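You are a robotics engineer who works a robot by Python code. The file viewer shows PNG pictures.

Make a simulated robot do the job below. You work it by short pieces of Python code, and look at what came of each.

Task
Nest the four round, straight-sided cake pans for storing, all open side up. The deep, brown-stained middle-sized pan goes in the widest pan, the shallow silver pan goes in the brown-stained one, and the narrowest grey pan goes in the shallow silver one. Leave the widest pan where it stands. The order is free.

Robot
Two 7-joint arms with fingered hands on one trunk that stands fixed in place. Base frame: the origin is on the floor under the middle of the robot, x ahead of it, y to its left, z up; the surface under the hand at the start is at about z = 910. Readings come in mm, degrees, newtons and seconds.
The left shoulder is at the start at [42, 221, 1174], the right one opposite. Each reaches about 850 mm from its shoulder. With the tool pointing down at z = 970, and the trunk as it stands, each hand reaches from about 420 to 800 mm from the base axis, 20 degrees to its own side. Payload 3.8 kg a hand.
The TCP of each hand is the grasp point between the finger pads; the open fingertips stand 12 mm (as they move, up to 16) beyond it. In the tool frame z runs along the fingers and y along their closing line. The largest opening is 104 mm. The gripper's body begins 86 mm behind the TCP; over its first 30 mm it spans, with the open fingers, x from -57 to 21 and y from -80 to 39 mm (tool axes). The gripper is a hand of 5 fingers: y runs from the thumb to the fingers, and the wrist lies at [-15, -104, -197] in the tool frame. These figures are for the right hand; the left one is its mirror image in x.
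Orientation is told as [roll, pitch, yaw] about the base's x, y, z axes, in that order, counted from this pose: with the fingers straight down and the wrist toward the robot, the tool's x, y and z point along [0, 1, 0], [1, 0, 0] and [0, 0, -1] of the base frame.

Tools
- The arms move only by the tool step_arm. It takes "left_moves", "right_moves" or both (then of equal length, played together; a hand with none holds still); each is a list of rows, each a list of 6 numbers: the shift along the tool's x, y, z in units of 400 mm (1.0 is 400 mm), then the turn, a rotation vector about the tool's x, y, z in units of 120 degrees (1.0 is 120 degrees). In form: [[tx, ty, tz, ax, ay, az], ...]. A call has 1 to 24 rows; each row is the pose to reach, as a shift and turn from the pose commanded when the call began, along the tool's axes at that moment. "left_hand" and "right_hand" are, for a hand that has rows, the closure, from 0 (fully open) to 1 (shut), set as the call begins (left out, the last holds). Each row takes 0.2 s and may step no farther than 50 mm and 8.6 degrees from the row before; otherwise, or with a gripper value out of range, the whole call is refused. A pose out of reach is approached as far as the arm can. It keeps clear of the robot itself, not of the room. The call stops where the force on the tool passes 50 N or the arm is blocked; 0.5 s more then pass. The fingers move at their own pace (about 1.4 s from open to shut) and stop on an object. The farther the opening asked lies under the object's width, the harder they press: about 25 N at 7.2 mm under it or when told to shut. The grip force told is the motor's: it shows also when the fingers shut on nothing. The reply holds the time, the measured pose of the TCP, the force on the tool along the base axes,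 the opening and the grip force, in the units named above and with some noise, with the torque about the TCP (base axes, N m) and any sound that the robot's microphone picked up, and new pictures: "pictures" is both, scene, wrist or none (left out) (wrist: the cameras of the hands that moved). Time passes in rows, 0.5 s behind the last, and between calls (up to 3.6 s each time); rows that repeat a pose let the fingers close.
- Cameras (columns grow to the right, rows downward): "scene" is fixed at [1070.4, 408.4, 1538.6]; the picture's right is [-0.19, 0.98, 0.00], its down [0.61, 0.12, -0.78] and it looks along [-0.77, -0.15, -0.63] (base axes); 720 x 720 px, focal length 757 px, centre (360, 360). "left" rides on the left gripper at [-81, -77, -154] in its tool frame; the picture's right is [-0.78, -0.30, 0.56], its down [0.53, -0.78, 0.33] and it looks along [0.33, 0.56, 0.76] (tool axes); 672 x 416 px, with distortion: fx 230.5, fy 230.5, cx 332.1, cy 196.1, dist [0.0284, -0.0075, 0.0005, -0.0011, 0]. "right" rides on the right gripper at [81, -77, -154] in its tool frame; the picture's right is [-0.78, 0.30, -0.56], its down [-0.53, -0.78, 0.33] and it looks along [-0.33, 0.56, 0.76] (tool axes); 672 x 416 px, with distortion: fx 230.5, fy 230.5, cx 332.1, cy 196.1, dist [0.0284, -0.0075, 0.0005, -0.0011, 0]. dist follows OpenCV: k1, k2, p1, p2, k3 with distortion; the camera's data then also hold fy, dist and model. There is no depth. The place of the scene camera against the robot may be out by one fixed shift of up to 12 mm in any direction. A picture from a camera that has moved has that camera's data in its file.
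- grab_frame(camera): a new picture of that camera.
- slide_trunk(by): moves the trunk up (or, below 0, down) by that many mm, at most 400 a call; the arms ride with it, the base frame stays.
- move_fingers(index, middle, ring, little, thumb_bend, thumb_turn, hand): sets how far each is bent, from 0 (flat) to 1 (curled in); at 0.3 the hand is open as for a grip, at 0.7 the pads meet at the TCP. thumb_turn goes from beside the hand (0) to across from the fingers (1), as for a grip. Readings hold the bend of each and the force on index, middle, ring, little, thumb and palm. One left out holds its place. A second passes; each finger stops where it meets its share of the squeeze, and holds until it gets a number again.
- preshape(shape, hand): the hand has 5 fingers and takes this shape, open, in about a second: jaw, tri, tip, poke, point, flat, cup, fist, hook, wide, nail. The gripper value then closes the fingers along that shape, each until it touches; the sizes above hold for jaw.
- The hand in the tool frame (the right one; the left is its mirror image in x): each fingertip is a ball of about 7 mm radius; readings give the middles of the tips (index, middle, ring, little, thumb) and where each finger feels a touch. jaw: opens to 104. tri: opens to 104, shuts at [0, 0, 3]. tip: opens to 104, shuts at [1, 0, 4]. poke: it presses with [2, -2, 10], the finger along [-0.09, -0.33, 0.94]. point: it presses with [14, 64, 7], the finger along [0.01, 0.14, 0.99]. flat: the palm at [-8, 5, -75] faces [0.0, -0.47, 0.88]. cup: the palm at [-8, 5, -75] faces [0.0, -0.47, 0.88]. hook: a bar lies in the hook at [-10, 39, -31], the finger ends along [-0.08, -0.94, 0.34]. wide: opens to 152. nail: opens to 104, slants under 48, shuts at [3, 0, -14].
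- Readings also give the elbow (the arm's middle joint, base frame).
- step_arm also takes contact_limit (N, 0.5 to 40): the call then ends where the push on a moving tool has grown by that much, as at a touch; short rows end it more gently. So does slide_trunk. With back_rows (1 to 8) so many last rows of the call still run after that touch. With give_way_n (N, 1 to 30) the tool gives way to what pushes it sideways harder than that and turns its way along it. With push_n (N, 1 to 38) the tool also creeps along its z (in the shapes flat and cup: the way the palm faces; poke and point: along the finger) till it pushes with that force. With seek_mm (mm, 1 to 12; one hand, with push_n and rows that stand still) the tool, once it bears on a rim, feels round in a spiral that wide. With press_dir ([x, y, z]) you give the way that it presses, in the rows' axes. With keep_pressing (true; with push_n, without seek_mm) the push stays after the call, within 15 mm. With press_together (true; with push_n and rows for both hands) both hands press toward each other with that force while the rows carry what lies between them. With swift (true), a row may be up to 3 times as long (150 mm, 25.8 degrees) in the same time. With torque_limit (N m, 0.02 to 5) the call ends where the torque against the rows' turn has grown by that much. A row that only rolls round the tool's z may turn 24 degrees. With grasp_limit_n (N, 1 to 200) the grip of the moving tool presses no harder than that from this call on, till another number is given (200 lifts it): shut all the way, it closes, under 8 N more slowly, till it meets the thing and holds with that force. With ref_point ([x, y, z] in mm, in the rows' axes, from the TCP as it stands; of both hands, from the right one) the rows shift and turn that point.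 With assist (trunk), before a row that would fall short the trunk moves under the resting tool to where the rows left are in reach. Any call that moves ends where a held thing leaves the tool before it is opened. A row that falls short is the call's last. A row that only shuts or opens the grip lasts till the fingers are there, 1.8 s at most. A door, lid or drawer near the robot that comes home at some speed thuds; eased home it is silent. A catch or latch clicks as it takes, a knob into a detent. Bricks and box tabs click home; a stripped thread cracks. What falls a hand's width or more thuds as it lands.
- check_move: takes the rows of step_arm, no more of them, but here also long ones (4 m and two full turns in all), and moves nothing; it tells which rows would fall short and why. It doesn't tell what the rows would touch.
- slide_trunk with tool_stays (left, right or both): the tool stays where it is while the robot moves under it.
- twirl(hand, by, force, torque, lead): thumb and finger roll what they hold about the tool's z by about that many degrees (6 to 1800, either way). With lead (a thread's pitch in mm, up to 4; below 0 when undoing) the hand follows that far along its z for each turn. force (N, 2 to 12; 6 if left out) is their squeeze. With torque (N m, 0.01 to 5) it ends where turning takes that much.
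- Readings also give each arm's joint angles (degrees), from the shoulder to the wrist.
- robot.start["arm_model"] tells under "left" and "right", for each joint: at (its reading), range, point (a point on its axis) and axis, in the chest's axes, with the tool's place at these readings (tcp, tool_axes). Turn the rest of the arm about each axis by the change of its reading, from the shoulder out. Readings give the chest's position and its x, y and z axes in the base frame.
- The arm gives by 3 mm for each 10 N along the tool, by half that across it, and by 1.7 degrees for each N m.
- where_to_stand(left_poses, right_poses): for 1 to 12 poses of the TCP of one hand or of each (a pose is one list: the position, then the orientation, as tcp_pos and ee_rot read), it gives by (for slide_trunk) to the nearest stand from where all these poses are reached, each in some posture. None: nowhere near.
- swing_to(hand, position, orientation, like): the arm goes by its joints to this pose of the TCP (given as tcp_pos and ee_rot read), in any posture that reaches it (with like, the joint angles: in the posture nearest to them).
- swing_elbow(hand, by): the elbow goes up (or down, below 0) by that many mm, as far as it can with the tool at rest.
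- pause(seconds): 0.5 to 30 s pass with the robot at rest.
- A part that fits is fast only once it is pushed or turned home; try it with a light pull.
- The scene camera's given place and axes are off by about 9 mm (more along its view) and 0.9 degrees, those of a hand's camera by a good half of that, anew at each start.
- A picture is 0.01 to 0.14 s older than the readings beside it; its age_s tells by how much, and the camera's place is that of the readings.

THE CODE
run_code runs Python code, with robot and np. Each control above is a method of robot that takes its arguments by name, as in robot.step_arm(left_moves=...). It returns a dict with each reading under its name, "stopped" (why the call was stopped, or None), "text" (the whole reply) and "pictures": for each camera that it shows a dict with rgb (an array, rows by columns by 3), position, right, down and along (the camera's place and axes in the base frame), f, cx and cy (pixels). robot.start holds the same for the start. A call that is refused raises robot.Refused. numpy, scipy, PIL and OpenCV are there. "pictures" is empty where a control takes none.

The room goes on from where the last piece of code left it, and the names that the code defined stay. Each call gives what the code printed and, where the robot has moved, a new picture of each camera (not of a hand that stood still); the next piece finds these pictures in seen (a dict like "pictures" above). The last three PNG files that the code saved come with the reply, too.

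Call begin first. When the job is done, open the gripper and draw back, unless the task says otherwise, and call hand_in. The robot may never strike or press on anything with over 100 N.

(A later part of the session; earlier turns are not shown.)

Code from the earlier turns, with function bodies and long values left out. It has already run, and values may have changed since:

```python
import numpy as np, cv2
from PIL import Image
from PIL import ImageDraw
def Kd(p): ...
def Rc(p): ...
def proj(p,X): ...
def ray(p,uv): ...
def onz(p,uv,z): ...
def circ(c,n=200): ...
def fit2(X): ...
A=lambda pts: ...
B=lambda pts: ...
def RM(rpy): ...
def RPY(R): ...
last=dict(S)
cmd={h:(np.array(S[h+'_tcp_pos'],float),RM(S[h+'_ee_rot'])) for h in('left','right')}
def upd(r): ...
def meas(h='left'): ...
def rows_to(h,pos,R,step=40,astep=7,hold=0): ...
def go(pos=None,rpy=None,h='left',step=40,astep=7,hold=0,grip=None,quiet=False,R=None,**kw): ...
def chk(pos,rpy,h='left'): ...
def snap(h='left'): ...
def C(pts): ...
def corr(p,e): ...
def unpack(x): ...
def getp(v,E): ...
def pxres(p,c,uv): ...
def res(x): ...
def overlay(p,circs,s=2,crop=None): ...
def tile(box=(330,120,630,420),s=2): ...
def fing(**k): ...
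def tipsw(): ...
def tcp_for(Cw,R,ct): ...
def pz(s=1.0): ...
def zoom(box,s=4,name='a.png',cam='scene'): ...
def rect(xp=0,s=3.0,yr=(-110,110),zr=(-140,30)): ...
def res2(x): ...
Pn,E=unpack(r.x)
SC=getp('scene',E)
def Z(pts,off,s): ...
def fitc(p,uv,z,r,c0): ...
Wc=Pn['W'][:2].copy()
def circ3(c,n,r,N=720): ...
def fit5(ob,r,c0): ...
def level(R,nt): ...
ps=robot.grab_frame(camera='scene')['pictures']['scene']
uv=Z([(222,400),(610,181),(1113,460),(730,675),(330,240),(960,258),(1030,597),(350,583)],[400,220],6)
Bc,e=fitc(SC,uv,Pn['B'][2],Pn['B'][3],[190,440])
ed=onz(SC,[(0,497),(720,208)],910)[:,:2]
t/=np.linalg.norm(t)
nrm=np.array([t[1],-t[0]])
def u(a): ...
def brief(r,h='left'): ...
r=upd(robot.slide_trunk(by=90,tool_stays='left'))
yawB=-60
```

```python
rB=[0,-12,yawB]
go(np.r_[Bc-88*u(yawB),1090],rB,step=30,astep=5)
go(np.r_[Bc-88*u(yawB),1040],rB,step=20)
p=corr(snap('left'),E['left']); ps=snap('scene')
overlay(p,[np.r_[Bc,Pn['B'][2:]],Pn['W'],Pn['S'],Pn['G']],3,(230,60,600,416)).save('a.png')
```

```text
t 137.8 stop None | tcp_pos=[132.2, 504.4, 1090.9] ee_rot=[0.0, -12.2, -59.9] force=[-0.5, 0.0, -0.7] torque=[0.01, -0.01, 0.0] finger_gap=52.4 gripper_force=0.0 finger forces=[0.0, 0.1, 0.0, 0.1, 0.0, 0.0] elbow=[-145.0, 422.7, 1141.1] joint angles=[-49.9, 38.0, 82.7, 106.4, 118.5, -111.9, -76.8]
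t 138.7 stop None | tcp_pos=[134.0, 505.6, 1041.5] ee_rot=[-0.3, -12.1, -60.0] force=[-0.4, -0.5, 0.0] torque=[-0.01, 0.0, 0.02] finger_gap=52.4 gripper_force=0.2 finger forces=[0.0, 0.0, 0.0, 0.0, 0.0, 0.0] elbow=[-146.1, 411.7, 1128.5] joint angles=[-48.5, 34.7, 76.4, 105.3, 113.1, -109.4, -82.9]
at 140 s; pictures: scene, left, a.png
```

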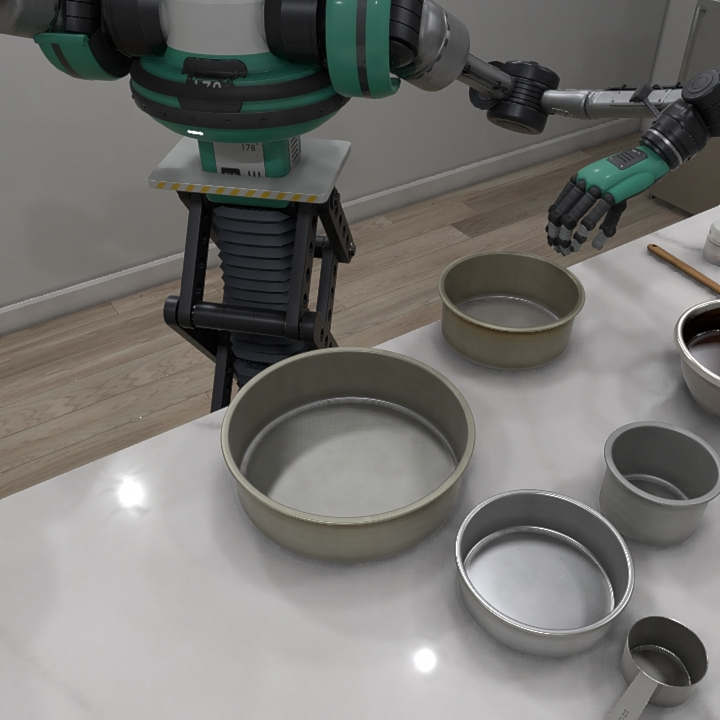

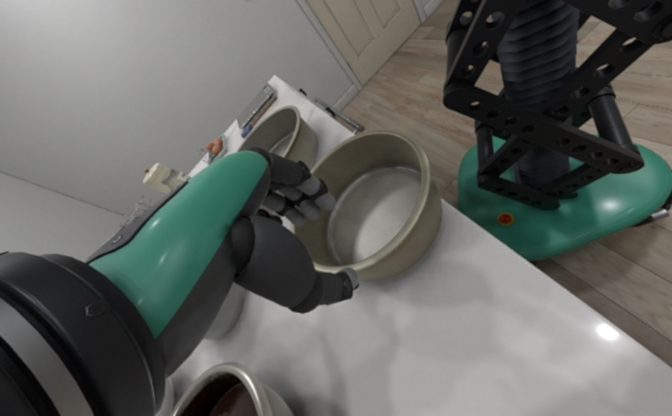

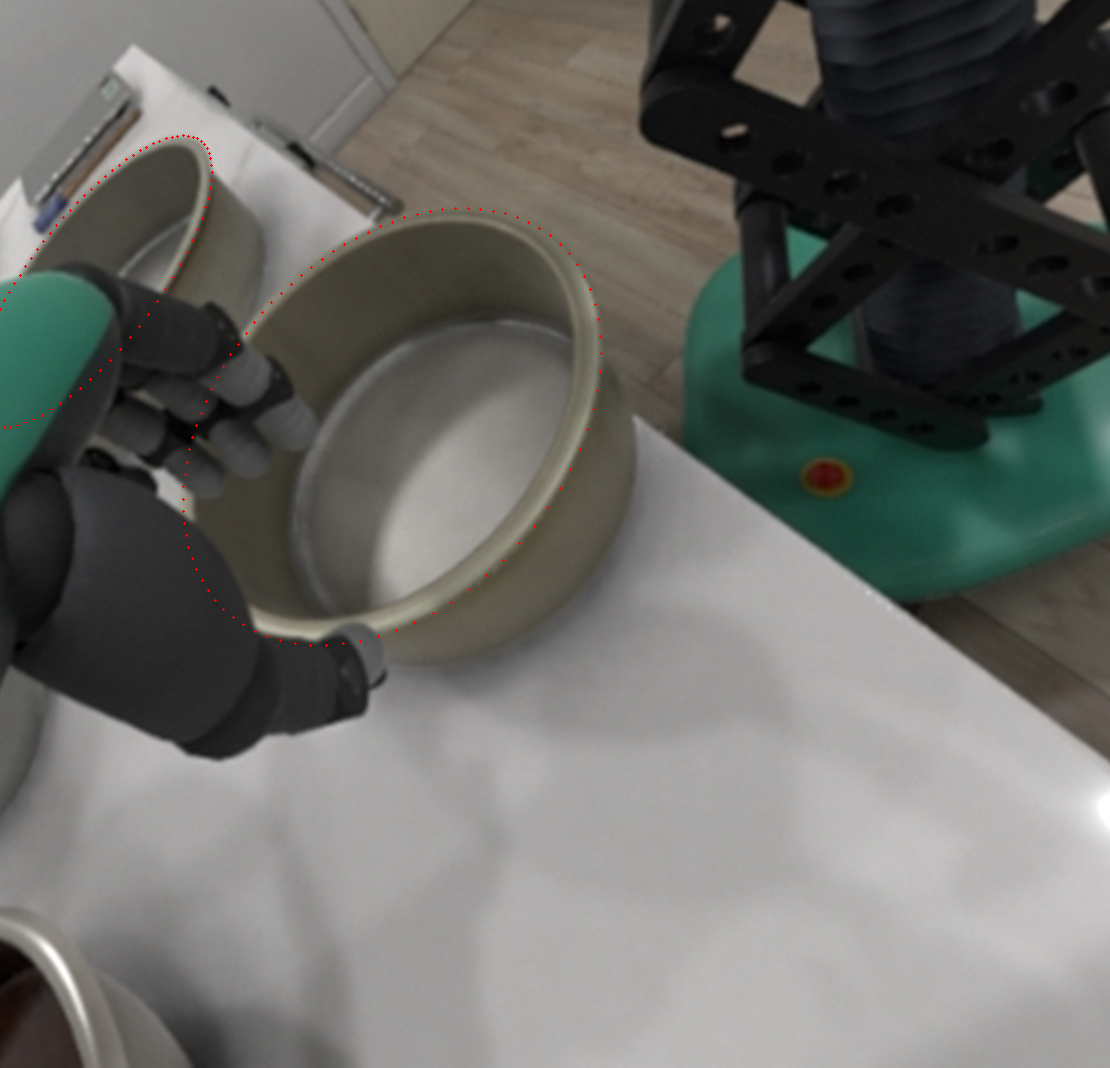

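```python
rB=[0,-15,yawB]; RB=RM(rB)
def xdir(yaw): return u(yaw+90)
gB=np.r_[Bc-88.5*u(yawB)-6*xdir(yawB),956]
go(gB+[0,0,55],rB,step=15)
r=go(gB,step=7,contact_limit=3)
if not r['stopped']:
    go(grip=0.85,hold=3)
    go(grip=1.0,hold=5); pz(1.0)
```

```text
t 140.5 stop None | tcp_pos=[127.4, 501.0, 1012.8] ee_rot=[-0.2, -14.9, -59.8] force=[-0.4, 0.0, 0.1] torque=[-0.01, -0.01, 0.01] finger_gap=52.4 gripper_force=0.1 finger forces=[0.0, 0.1, 0.1, 0.1, 0.0, 0.0] elbow=[-154.8, 399.8, 1120.2] joint angles=[-48.7, 32.3, 73.4, 103.1, 113.1, -108.2, -87.7]
t 143.1 stop None | tcp_pos=[126.2, 502.2, 958.9] ee_rot=[-0.2, -14.9, -59.8] force=[0.9, -0.3, -0.3] torque=[0.01, -0.01, -0.02] finger_gap=52.4 gripper_force=0.2 finger forces=[0.0, 0.0, 0.0, 0.0, 0.1, 0.0] elbow=[-151.5, 391.1, 1105.9] joint angles=[-46.6, 30.3, 66.7, 99.1, 107.6, -105.3, -94.6]
t 145.4 stop stopped in row 4 (left hand): the held thing left the tool; the commanded pose is now the measured one | tcp_pos=[126.5, 501.8, 958.9] ee_rot=[-0.1, -14.8, -60.0] force=[-0.1, -1.8, 0.1] torque=[0.0, -0.01, -0.05] finger_gap=15.7 gripper_force=0.1 finger forces=[0.0, 0.0, 0.0, 0.6, 0.1, 0.0] elbow=[-151.5, 391.1, 1105.9] joint angles=[-46.6, 30.3, 66.6, 99.2, 107.5, -105.3, -94.6]
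   >> left_touch: [-, -, -, [46.3, 14.2, -13.5], -]
   >> stopped in row 4 (left hand): the held thing left the tool; the commanded pose is now the measured one
t 147.6 stop None | tcp_pos=[126.1, 501.9, 958.7] ee_rot=[-0.1, -14.8, -60.1] force=[-0.4, -0.4, -0.3] torque=[0.02, 0.02, -0.08] finger_gap=0.0 gripper_force=25.5 finger forces=[13.0, 4.9, 2.2, 0.7, 20.9, 0.1] elbow=[-151.5, 391.1, 1105.9] joint angles=[-46.6, 30.4, 66.6, 99.2, 107.5, -105.3, -94.6]
   >> left_touch: [[-6.3, 1.2, 3.2], [10.9, -0.6, 2.7], [29.3, 2.8, -1.0], [45.3, 11.0, -12.9], [-0.8, -3.2, 2.7]]
pos [126.2, 501.9, 958.7] meanF [-0.79, -0.61, 0.21] tq [-0.01, 0.03, -0.08] F [13.4, 4.9, 2.1, 0.6, 21.2, 0.0] tips [[-4.8, 5.0, 4.2], [10.6, 6.1, 3.6], [26.6, 7.9, 0.2], [41.2, 15.0, -12.1], [-0.9, -7.1, 2.3]]
   >> left_touch: [[-6.0, 0.1, 2.7], [10.0, 0.1, 2.0], [28.6, 3.8, -0.6], [44.8, 9.7, -13.1], [0.5, -2.5, 3.0]]
at 149 s; pictures: scene, left
```

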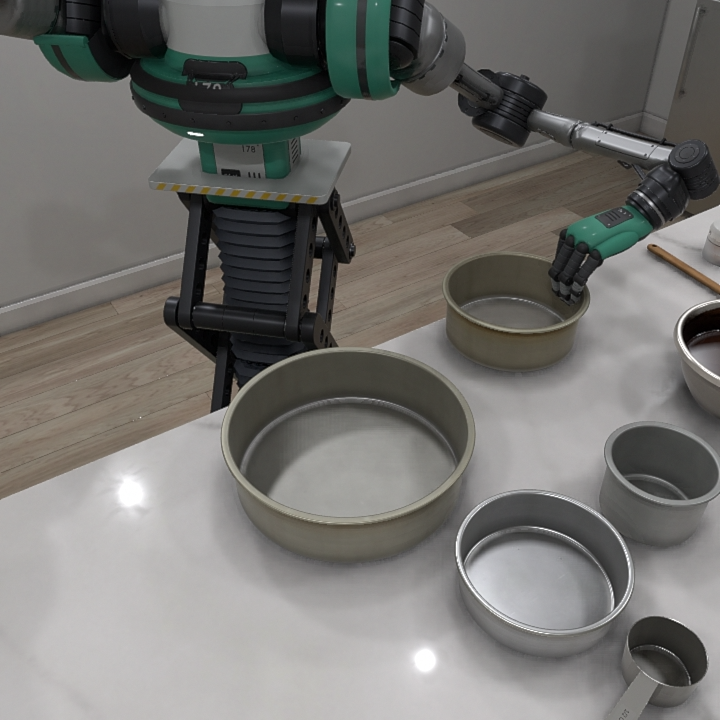

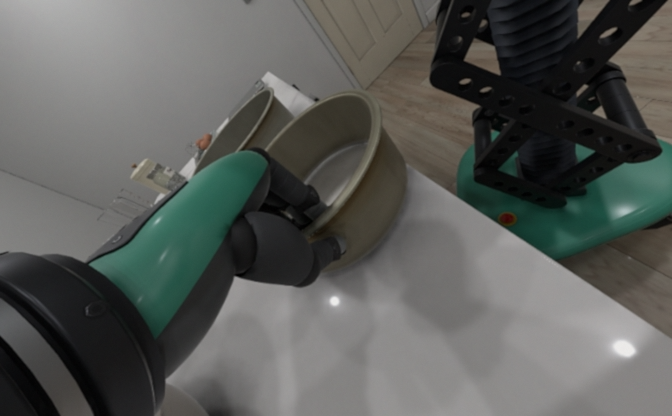

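```python
g0=cmd['left'][0].copy()
r=go(g0+[0,0,12],step=3); pz(0.5)
r=go(g0+[75,35,22],step=10); pz(1.0)
pa=snap('left'); pz(3); pb=snap('left'); ps=snap('scene')
Image.fromarray(np.hstack([pa['rgb'][50:330,200:450],pb['rgb'][50:330,200:450]])).resize((2000,1120),Image.LANCZOS).save('a.png')
Image.fromarray(ps['rgb'][220:440,440:680]).resize((1200,1100),Image.LANCZOS).save('b.png')
```

```text
t 149.7 stop None | tcp_pos=[128.0, 501.2, 969.0] ee_rot=[-0.2, -14.6, -60.0] force=[0.0, -0.4, -2.5] torque=[0.12, 0.14, 0.03] finger_gap=0.0 gripper_force=25.3 finger forces=[16.0, 4.1, 1.7, 0.3, 22.5, 0.0] elbow=[-151.4, 392.2, 1105.8] joint angles=[-47.0, 30.4, 68.1, 100.8, 108.3, -105.9, -92.8]
   >> left_touch: [[-5.9, 1.1, 3.0], [10.2, -1.2, 1.8], [28.6, 1.5, -2.1], [44.1, 9.9, -13.6], [0.6, -2.8, 4.0]]
pos [128.1, 501.2, 968.9] meanF [0.18, -0.02, -2.11] tq [0.15, 0.11, 0.02] F [16.7, 4.0, 1.8, 0.4, 22.9, 0.1] tips [[-4.8, 5.0, 4.2], [11.1, 3.9, 3.3], [26.5, 6.5, 0.0], [41.2, 15.0, -12.1], [-0.9, -7.1, 2.3]]
   >> left_touch: [[-6.5, 1.2, 2.5], [10.4, -0.8, 1.9], [27.9, 2.2, -1.9], [44.3, 10.4, -14.3], [0.7, -3.4, 4.3]]
t 152.4 stop None | tcp_pos=[200.3, 537.1, 979.5] ee_rot=[0.0, -14.9, -60.0] force=[-0.6, -0.1, -3.0] torque=[0.16, 0.12, 0.03] finger_gap=0.0 gripper_force=25.4 finger forces=[18.9, 3.5, 2.0, 1.8, 25.0, 0.1] elbow=[-91.6, 440.4, 1117.5] joint angles=[-38.1, 43.9, 61.1, 88.3, 108.5, -103.5, -90.6]
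   >> left_touch: [[-6.4, 1.3, 2.8], [9.3, -1.0, 1.8], [27.5, 2.2, -1.6], [46.9, 12.2, -17.2], [-1.3, -3.1, 3.9]]
pos [200.0, 536.8, 979.6] meanF [0.3, -0.13, -2.55] tq [0.17, 0.12, -0.03] F [18.9, 3.4, 2.0, 1.7, 25.1, 0.0] tips [[-6.6, 5.5, 3.5], [10.9, 4.2, 3.8], [26.5, 6.5, 0.0], [41.2, 15.0, -12.1], [-0.9, -7.4, 1.4]]
   >> left_touch: [[-6.5, 0.4, 3.0], [10.0, -1.1, 2.2], [28.1, 1.9, -2.3], [45.8, 13.0, -17.6], [-1.4, -2.9, 3.0]]
pos [200.0, 536.9, 979.6] meanF [0.01, 0.06, -2.56] tq [0.15, 0.14, 0.03] F [18.4, 2.2, 1.0, 2.2, 23.5, 0.1] tips [[-6.0, 5.2, 4.0], [10.9, 4.2, 3.8], [28.0, 7.0, -0.9], [43.4, 12.2, -11.7], [0.1, -7.9, 1.9]]
   >> left_touch: [[-5.4, 1.3, 3.0], [11.2, -1.0, 1.6], [28.8, 1.1, -2.0], [44.8, 9.4, -14.9], [-0.1, -3.5, 3.7]]
at 158 s; pictures: scene, left, a.png, b.png
```

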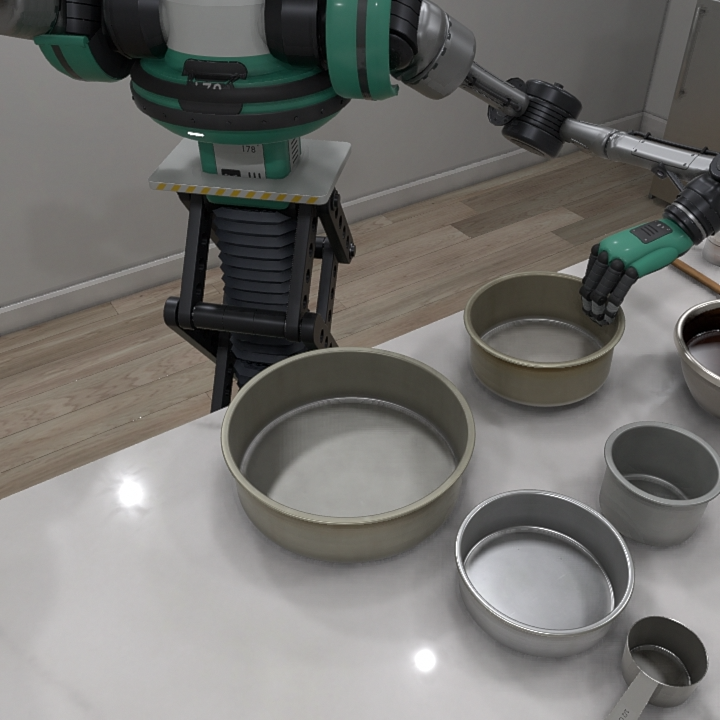

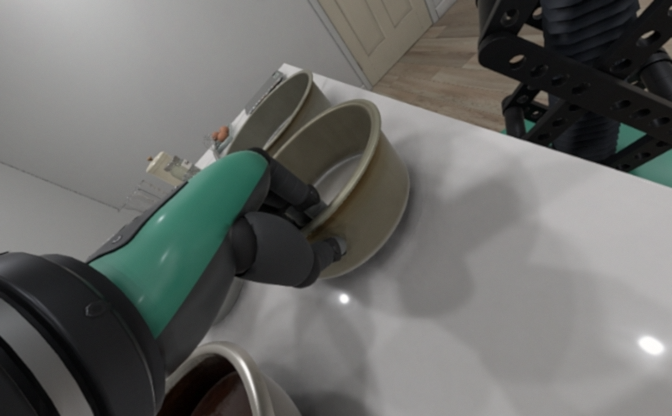

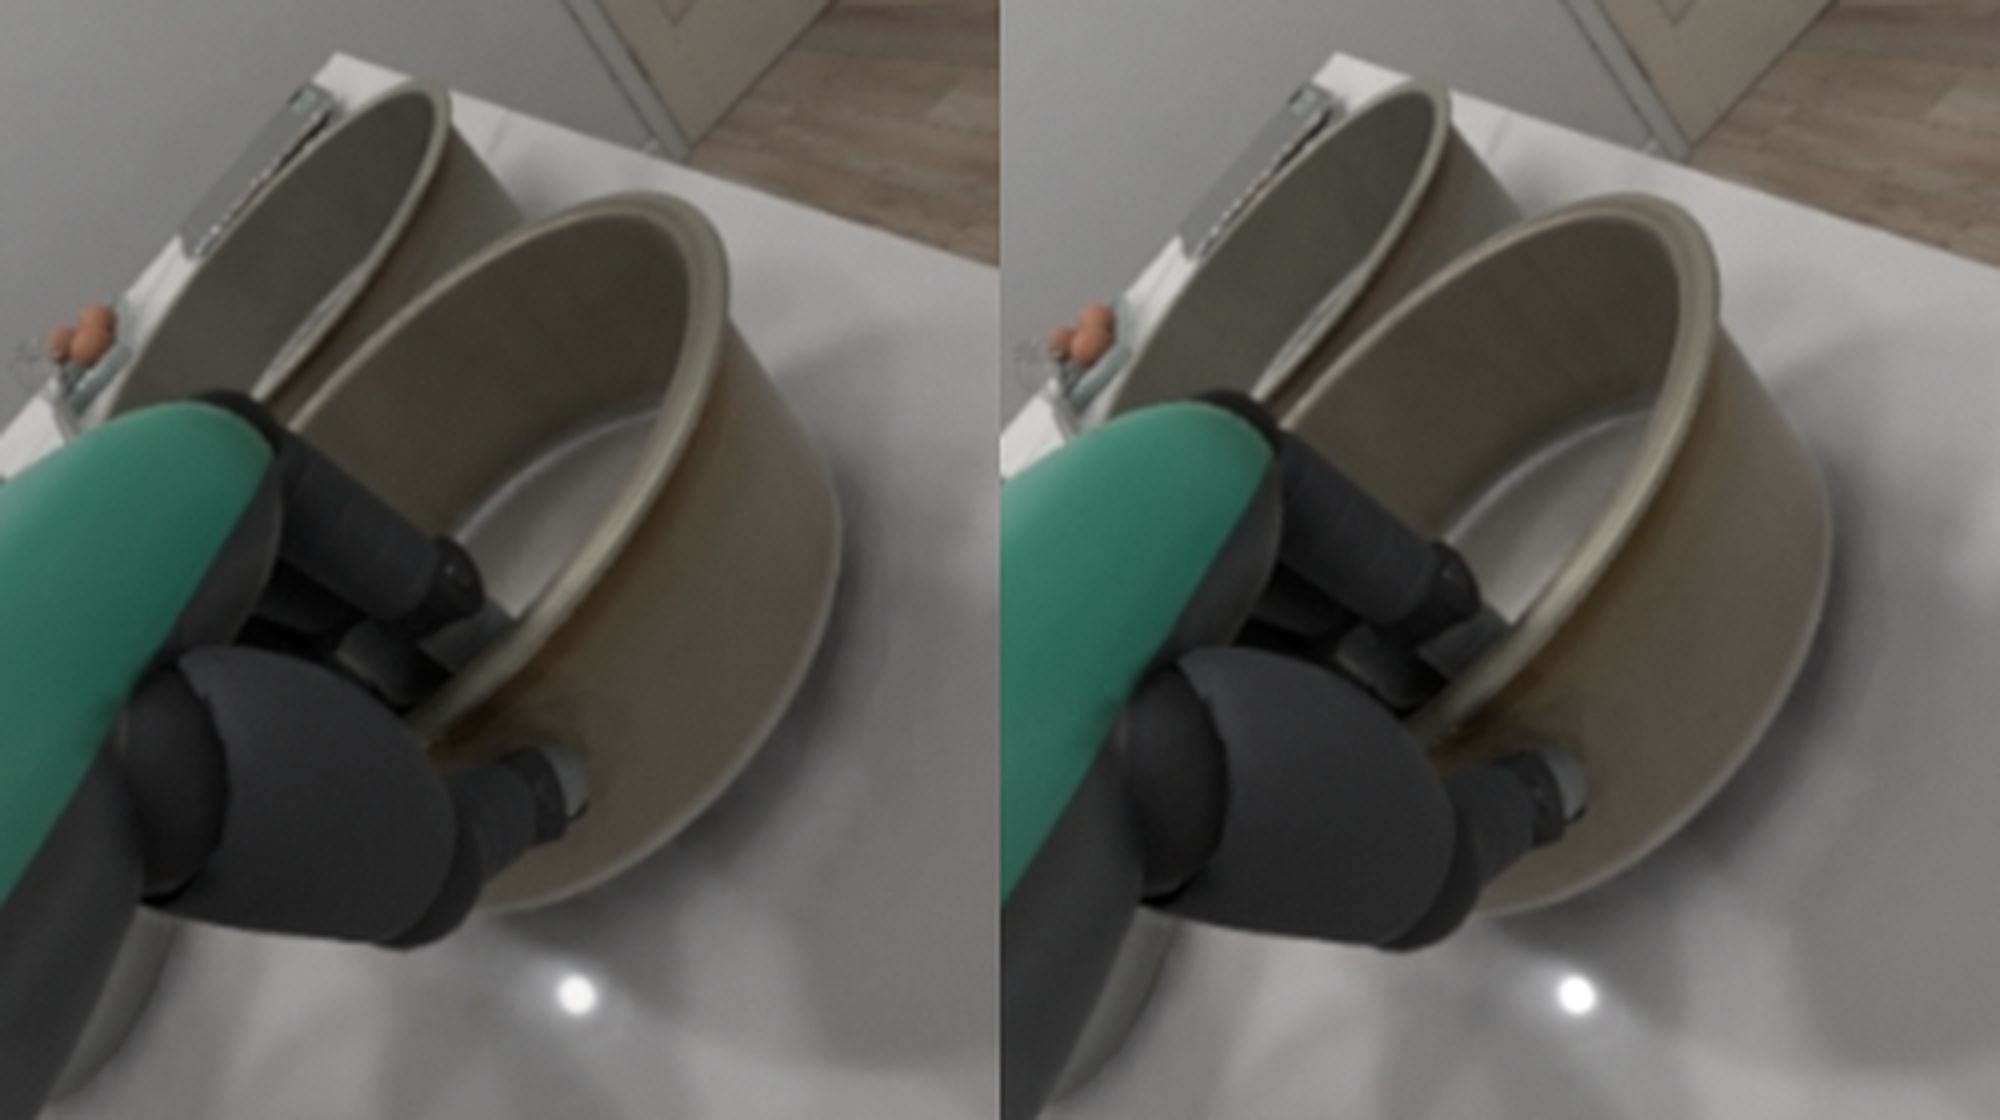

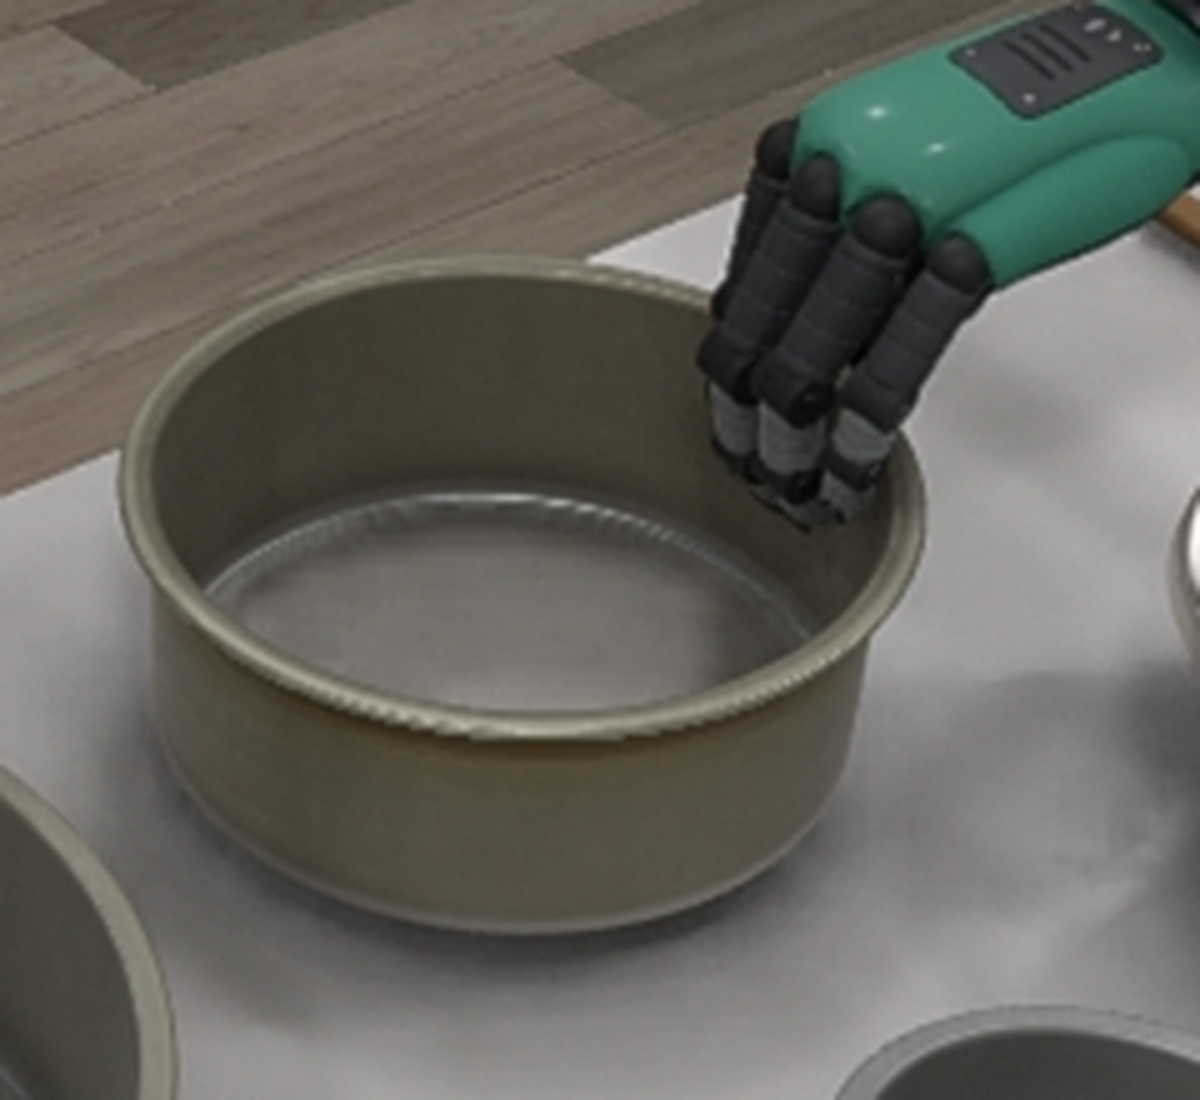

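```python
c,n,e=fit5([(SC,Z([(119,485),(490,255),(927,520),(540,744),(230,315),(260,665),(840,660)],[440,220],5)),
 (corr(pb,E['left']),Z([(630,193),(720,285),(400,308),(640,505),(510,668)],[200,50],4))],97.6,[250,465,1000])
pos,R=meas(); ctr=R.T@(c-pos); nt=R.T@n; print(c,n,np.degrees(np.arccos(n[2])),e,'tool',ctr,nt)
r=go(cmd['left'][0]+[0,0,85],step=10); pz(0.5)
chk(tcp_for([*Wc,1090],RB,ctr),rB)
pb2=snap('left')
Image.fromarray(np.hstack([pb['rgb'][50:330,200:450],pb2['rgb'][50:330,200:450]])).resize((1500,840),Image.LANCZOS).save('a.png')
```

```text
[ 256.94  469.28 1000.24] [ 0.05 -0.05  1.  ] 4.128100323128304 0.5364894010590175 tool [15.51 89.41  2.43] [ 0.02  0.32 -0.95]
t 160.2 stop None | tcp_pos=[204.4, 537.1, 1065.3] ee_rot=[0.1, -14.9, -60.1] force=[-0.5, -0.6, -2.7] torque=[0.17, 0.12, -0.07] finger_gap=0.0 gripper_force=24.9 finger forces=[19.4, 1.9, 0.6, 2.2, 24.1, 0.0] elbow=[-92.8, 460.4, 1146.5] joint angles=[-43.4, 48.9, 71.3, 92.8, 116.4, -106.5, -81.0]
   >> left_touch: [[-5.7, 0.9, 3.1], [10.0, -0.7, 2.2], [27.9, 1.6, -2.5], [44.3, 10.8, -16.5], [0.2, -4.0, 4.0]]
pos [204.4, 537.2, 1065.1] meanF [-0.18, -0.1, -2.61] tq [0.17, 0.16, -0.03] F [19.3, 2.1, 1.0, 1.8, 24.0, 0.0] tips [[-6.1, 3.9, 4.5], [9.5, 4.0, 4.7], [26.2, 7.1, 0.1], [41.7, 14.0, -12.1], [0.1, -7.9, 1.9]]
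   >> left_touch: [[-5.8, 0.8, 3.1], [10.3, -1.2, 1.8], [28.6, 1.4, -2.0], [45.5, 11.2, -16.6], [-0.1, -3.6, 3.4]]
every row is in reach
left fingertips at the last pose, as now bent (base frame): [[421.0, 328.0, 1066.0], [435.0, 336.0, 1066.0], [450.0, 343.0, 1071.0], [465.0, 348.0, 1084.0], [420.0, 342.0, 1065.0]]
at 161 s; pictures: scene, left, a.png
```

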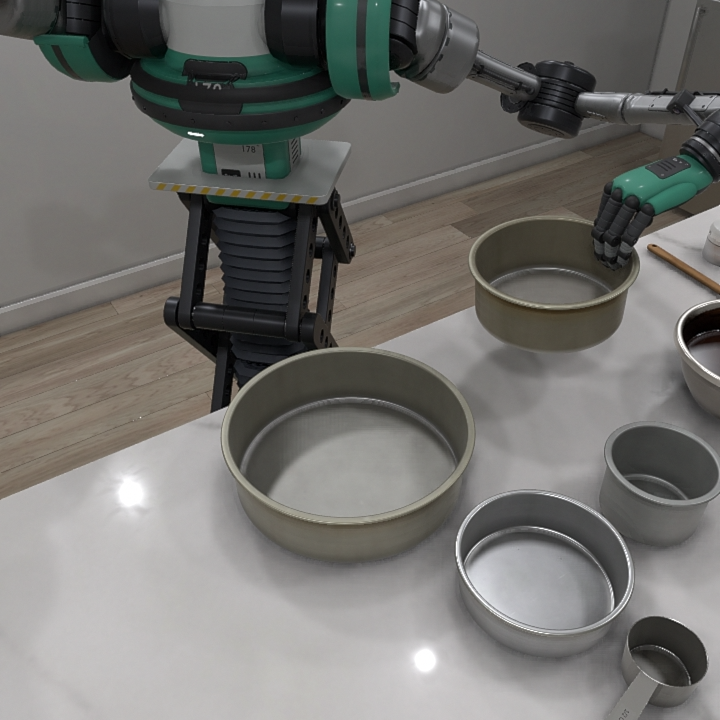

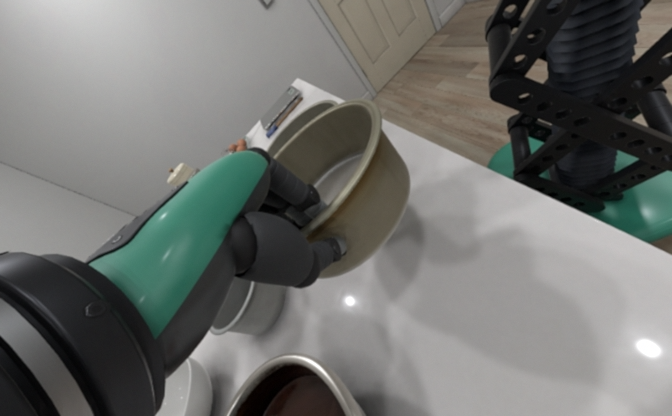

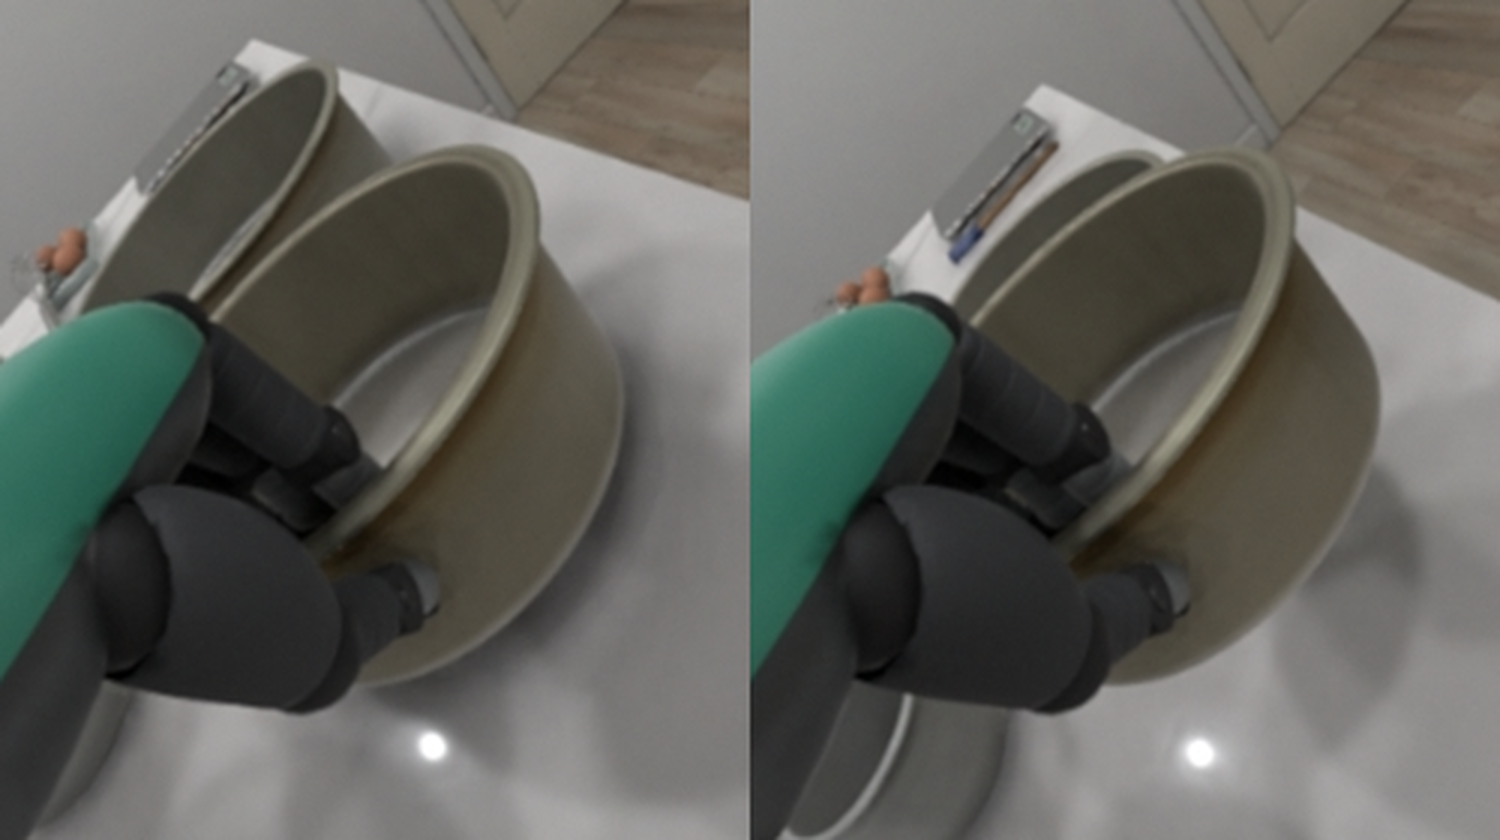

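```python
tgt=Wc+17*u(yawB)
r=go(cmd['left'][0]+[0,0,10],step=10)
r=go(tcp_for([*tgt,1096],RB,ctr),step=18)
if not r['stopped'] and r['left_finger forces'][4]>10:
    r=go(tcp_for([*tgt,1050],RB,ctr),step=8,contact_limit=4)
ps=snap('scene'); pos,R=meas()
im=overlay(corr(ps,E['scene']),[Pn['W']],3,(180,220,560,580)); d=ImageDraw.Draw(im)
for a,b in (proj(SC,circ3(pos+R@ctr,R@nt,97.6,90))+.5)*3-.5-[540,660]: d.ellipse([a-1,b-1,a+1,b+1],fill=(0,255,0))
im.save('a.png')
```

```text
t 161.6 stop None | tcp_pos=[202.6, 536.4, 1074.6] ee_rot=[0.1, -14.8, -59.9] force=[-0.4, 0.0, -3.0] torque=[0.16, 0.16, 0.01] finger_gap=0.0 gripper_force=25.6 finger forces=[19.2, 2.1, 1.1, 1.9, 24.0, 0.1] elbow=[-93.9, 461.7, 1145.8] joint angles=[-43.3, 49.2, 72.5, 93.3, 116.9, -107.2, -79.6]
   >> left_touch: [[-6.1, 1.2, 3.4], [10.2, -0.7, 2.0], [28.2, 2.7, -2.1], [45.4, 11.1, -17.0], [0.1, -2.9, 4.0]]
t 165.8 stop None | tcp_pos=[432.1, 319.7, 1073.9] ee_rot=[0.0, -14.8, -59.9] force=[0.5, 0.1, -2.1] torque=[0.2, 0.1, -0.01] finger_gap=0.0 gripper_force=24.8 finger forces=[19.0, 1.7, 1.3, 2.1, 23.4, 0.1] elbow=[43.2, 514.3, 1265.7] joint angles=[-29.8, 88.4, 27.1, 105.7, 131.4, -53.1, -61.8]
   >> left_touch: [[-6.1, 0.7, 3.1], [10.2, -1.0, 1.4], [29.3, 1.5, -1.4], [44.9, 10.9, -15.7], [-0.5, -4.2, 4.2]]
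t 168.0 stop None | tcp_pos=[432.1, 321.7, 1029.2] ee_rot=[0.0, -14.9, -59.9] force=[0.3, 0.0, -2.3] torque=[0.18, 0.12, -0.02] finger_gap=0.0 gripper_force=24.7 finger forces=[18.9, 1.7, 1.5, 1.9, 23.6, 0.1] elbow=[55.0, 514.4, 1274.7] joint angles=[-33.5, 91.7, 21.5, 103.7, 138.1, -46.6, -71.4]
   >> left_touch: [[-6.2, 0.1, 3.6], [9.9, -2.6, 2.0], [27.4, 1.2, -1.9], [44.9, 11.2, -17.3], [-0.4, -3.7, 4.0]]
at 169 s; pictures: scene, left, a.png
```

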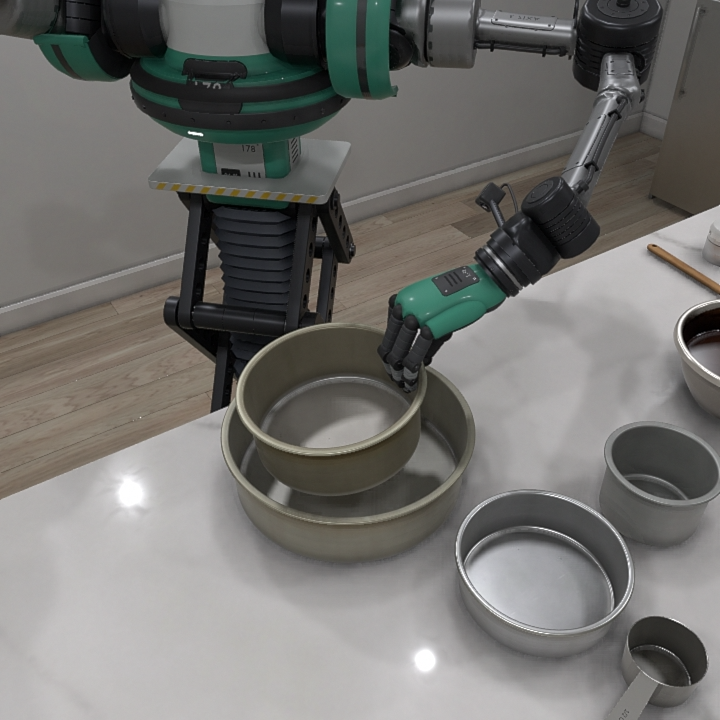

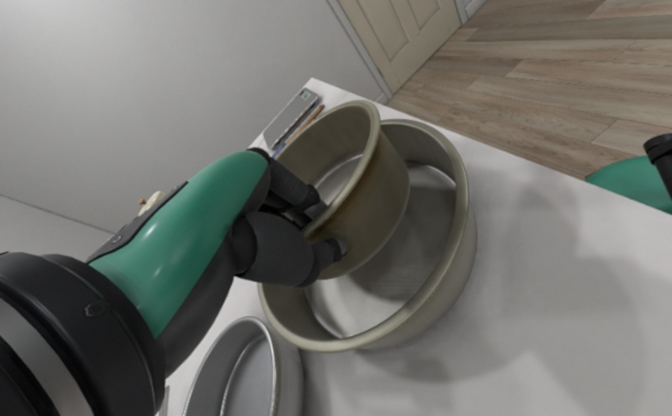

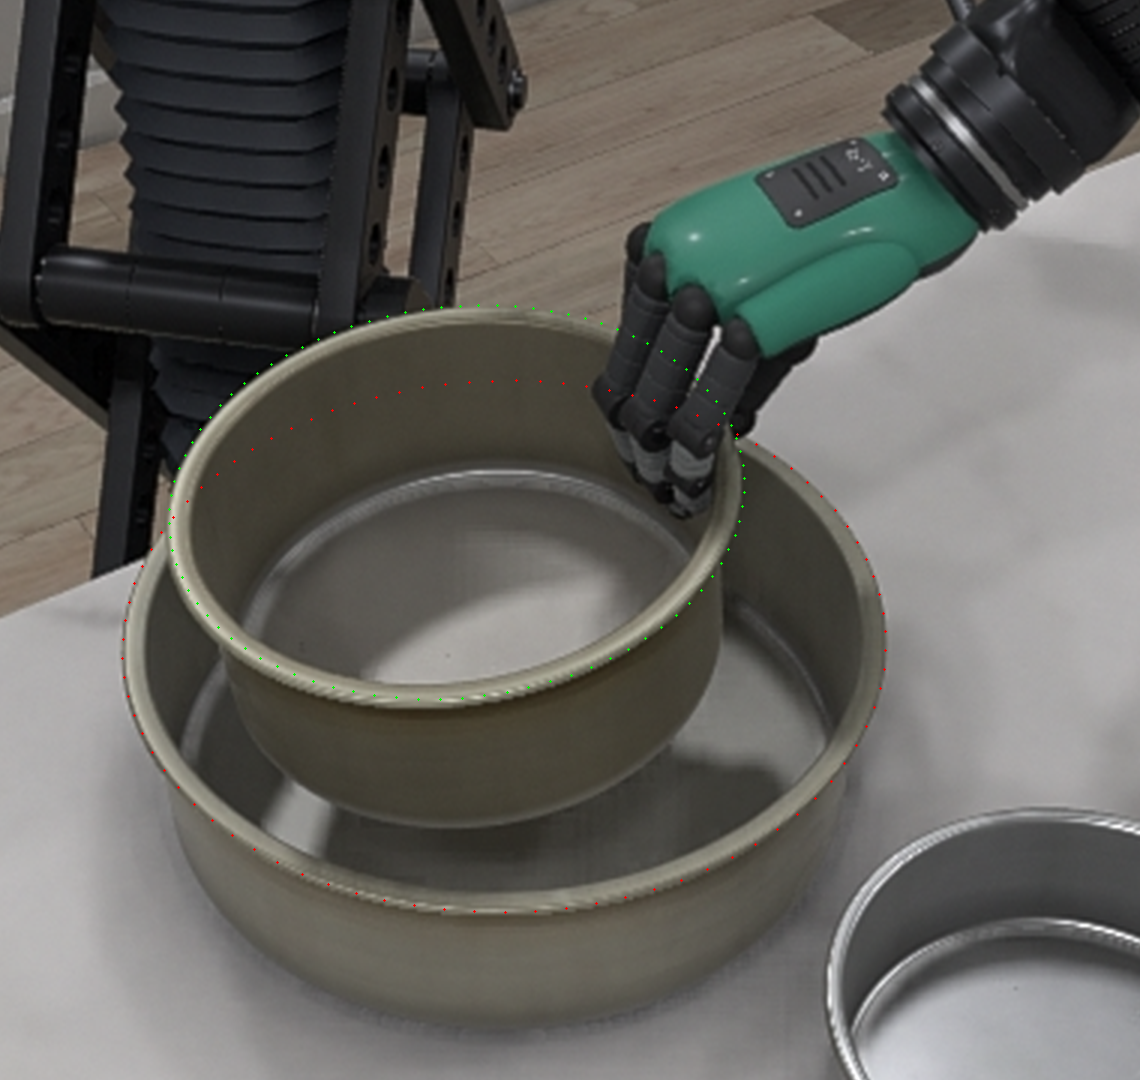

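```python
p1=cmd['left'][0].copy()
r=go([p1[0],p1[1],980],step=6,contact_limit=4)
if not r['stopped']:
    r=go([p1[0],p1[1],958],step=2,contact_limit=4)
pz(1.0)
```

```text
t 171.0 stop None | tcp_pos=[434.0, 320.7, 977.5] ee_rot=[0.1, -14.9, -59.9] force=[0.4, 0.5, -2.6] torque=[0.13, 0.14, 0.02] finger_gap=0.0 gripper_force=24.6 finger forces=[18.6, 1.8, 1.6, 1.8, 23.3, 0.1] elbow=[77.6, 507.6, 1287.7] joint angles=[-45.3, 98.7, 21.5, 100.5, 152.8, -39.1, -86.6]
   >> left_touch: [[-6.0, 0.2, 3.4], [10.5, -1.8, 2.0], [28.3, 0.9, -2.4], [44.9, 10.1, -15.5], [-0.1, -4.3, 4.7]]
t 173.7 stop stopped in row 11 (left hand): the force on the tool changed by as much as was asked; the commanded pose now lies on the row's line, as far along as the tool got | tcp_pos=[432.2, 320.4, 962.1] ee_rot=[0.1, -15.2, -60.0] force=[0.1, 0.0, -0.7] torque=[0.05, 0.05, -0.01] finger_gap=0.0 gripper_force=25.0 finger forces=[16.4, 1.6, 1.5, 1.4, 20.8, 0.1] elbow=[88.1, 506.5, 1289.0] joint angles=[-50.2, 100.0, 23.3, 99.4, 157.2, -37.5, -91.5]
   >> left_touch: [[-5.6, 0.0, 3.5], [10.5, -2.4, 2.3], [27.7, 0.7, -1.2], [43.1, 6.9, -13.7], [-0.9, -3.0, 4.2]]
   >> stopped in row 11 (left hand): the force on the tool changed by as much as was asked; the commanded pose now lies on the row's line, as far along as the tool got
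pos [432.2, 320.4, 962.1] meanF [-0.06, 0.05, -1.29] tq [0.0, 0.06, 0.06] F [16.6, 1.5, 1.7, 1.0, 20.6, 0.0] tips [[-6.1, 3.9, 4.5], [10.9, 3.5, 4.7], [27.3, 6.4, 0.7], [42.6, 11.8, -12.4], [-0.6, -7.8, 2.7]]
   >> left_touch: [[-5.9, -0.5, 3.1], [10.1, -1.8, 1.8], [27.4, 1.2, -1.3], [44.6, 8.4, -13.1], [0.4, -3.7, 4.1]]
at 175 s; pictures: scene, left
```

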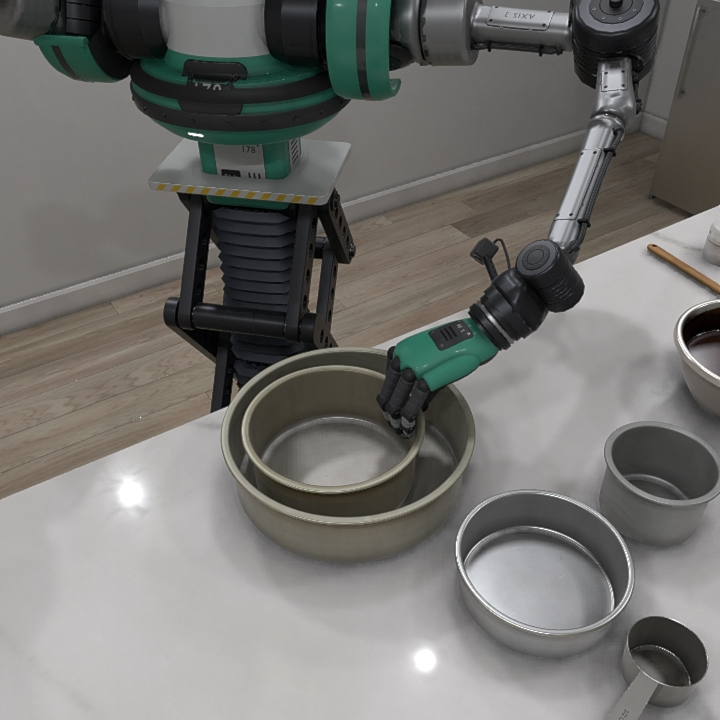

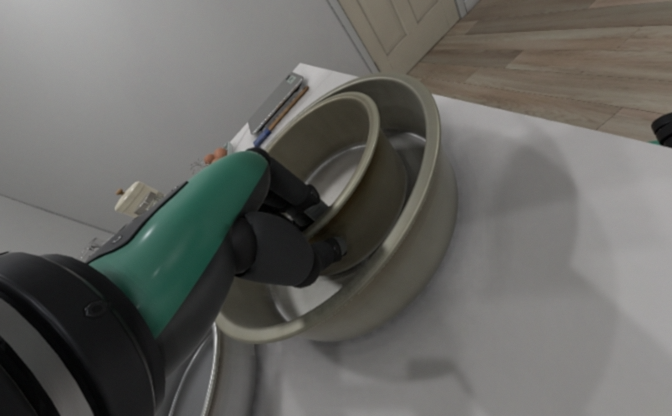

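```python
p2=meas()[0]
go(p2-[0,0,1.5],rB,step=1); pz(0.5)
go(grip=0.8,hold=4); pz(0.5)
print(tipsw(),np.hypot(*(tipsw()[:,:2]-Wc).T))
r=go(cmd['left'][0]+np.r_[-2*u(yawB),14],step=3,contact_limit=2)
ps=snap('scene'); overlay(corr(ps,E['scene']),[Pn['W']],4,(200,300,520,580)).save('a.png')
```

```text
t 175.2 stop None | tcp_pos=[432.2, 320.4, 962.0] ee_rot=[-0.5, -14.9, -59.9] force=[-0.8, -0.2, 0.9] torque=[0.08, -0.02, 0.0] finger_gap=0.0 gripper_force=25.4 finger forces=[16.6, 1.5, 1.7, 1.0, 20.8, 0.0] elbow=[87.6, 506.1, 1289.3] joint angles=[-50.6, 100.6, 23.5, 99.0, 157.7, -37.8, -91.4]
   >> left_touch: [[-5.5, -0.5, 3.1], [9.9, -2.1, 1.8], [28.7, 1.1, -1.5], [45.5, 7.9, -13.7], [0.2, -3.9, 4.3]]
pos [432.2, 320.4, 962.0] meanF [-0.21, 0.58, 0.66] tq [0.08, -0.05, 0.02] F [16.7, 1.6, 1.7, 1.0, 20.8, 0.1] tips [[-6.1, 3.9, 4.5], [10.9, 3.5, 4.7], [27.3, 6.4, 0.7], [42.6, 11.8, -12.4], [-0.6, -7.8, 2.7]]
   >> left_touch: [[-6.2, 0.4, 2.6], [9.6, -2.8, 2.0], [27.9, 1.1, -1.3], [45.5, 8.7, -13.7], [-0.1, -4.0, 4.2]]
t 177.8 stop None | tcp_pos=[433.2, 321.5, 959.6] ee_rot=[-0.1, -14.5, -60.0] force=[-0.3, -0.6, -0.8] torque=[-0.01, -0.01, 0.02] finger_gap=20.6 gripper_force=0.2 finger forces=[0.1, 0.0, 0.0, 0.0, 0.1, 0.1] elbow=[90.6, 505.2, 1288.4] joint angles=[-50.4, 100.8, 23.2, 99.1, 157.2, -37.4, -91.0]
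pos [433.2, 321.5, 959.6] meanF [0.04, -0.05, 0.32] tq [0.01, 0.01, 0.01] F [0.1, 0.0, 0.1, 0.0, 0.0, 0.0] tips [[-5.6, 17.5, 4.4], [10.8, 16.7, 4.1], [27.7, 18.1, -0.2], [41.2, 20.1, -12.5], [-1.0, -18.8, 2.7]]
[[437.36 303.07 959.73]
 [451.15 312.   959.79]
 [465.93 320.21 964.28]
 [477.07 327.95 976.66]
 [423.57 336.18 952.28]] [55.11 52.42 53.79 59.71 88.34]
t 179.7 stop None | tcp_pos=[430.6, 322.6, 975.3] ee_rot=[-0.1, -14.5, -60.0] force=[-0.7, -1.1, 0.1] torque=[-0.02, -0.02, -0.01] finger_gap=20.6 gripper_force=0.0 finger forces=[0.1, 0.1, 0.0, 0.0, 0.0, 0.0] elbow=[77.0, 508.9, 1287.2] joint angles=[-45.3, 98.6, 21.2, 100.6, 152.4, -39.0, -86.2]
at 180 s; pictures: scene, left, a.png
```

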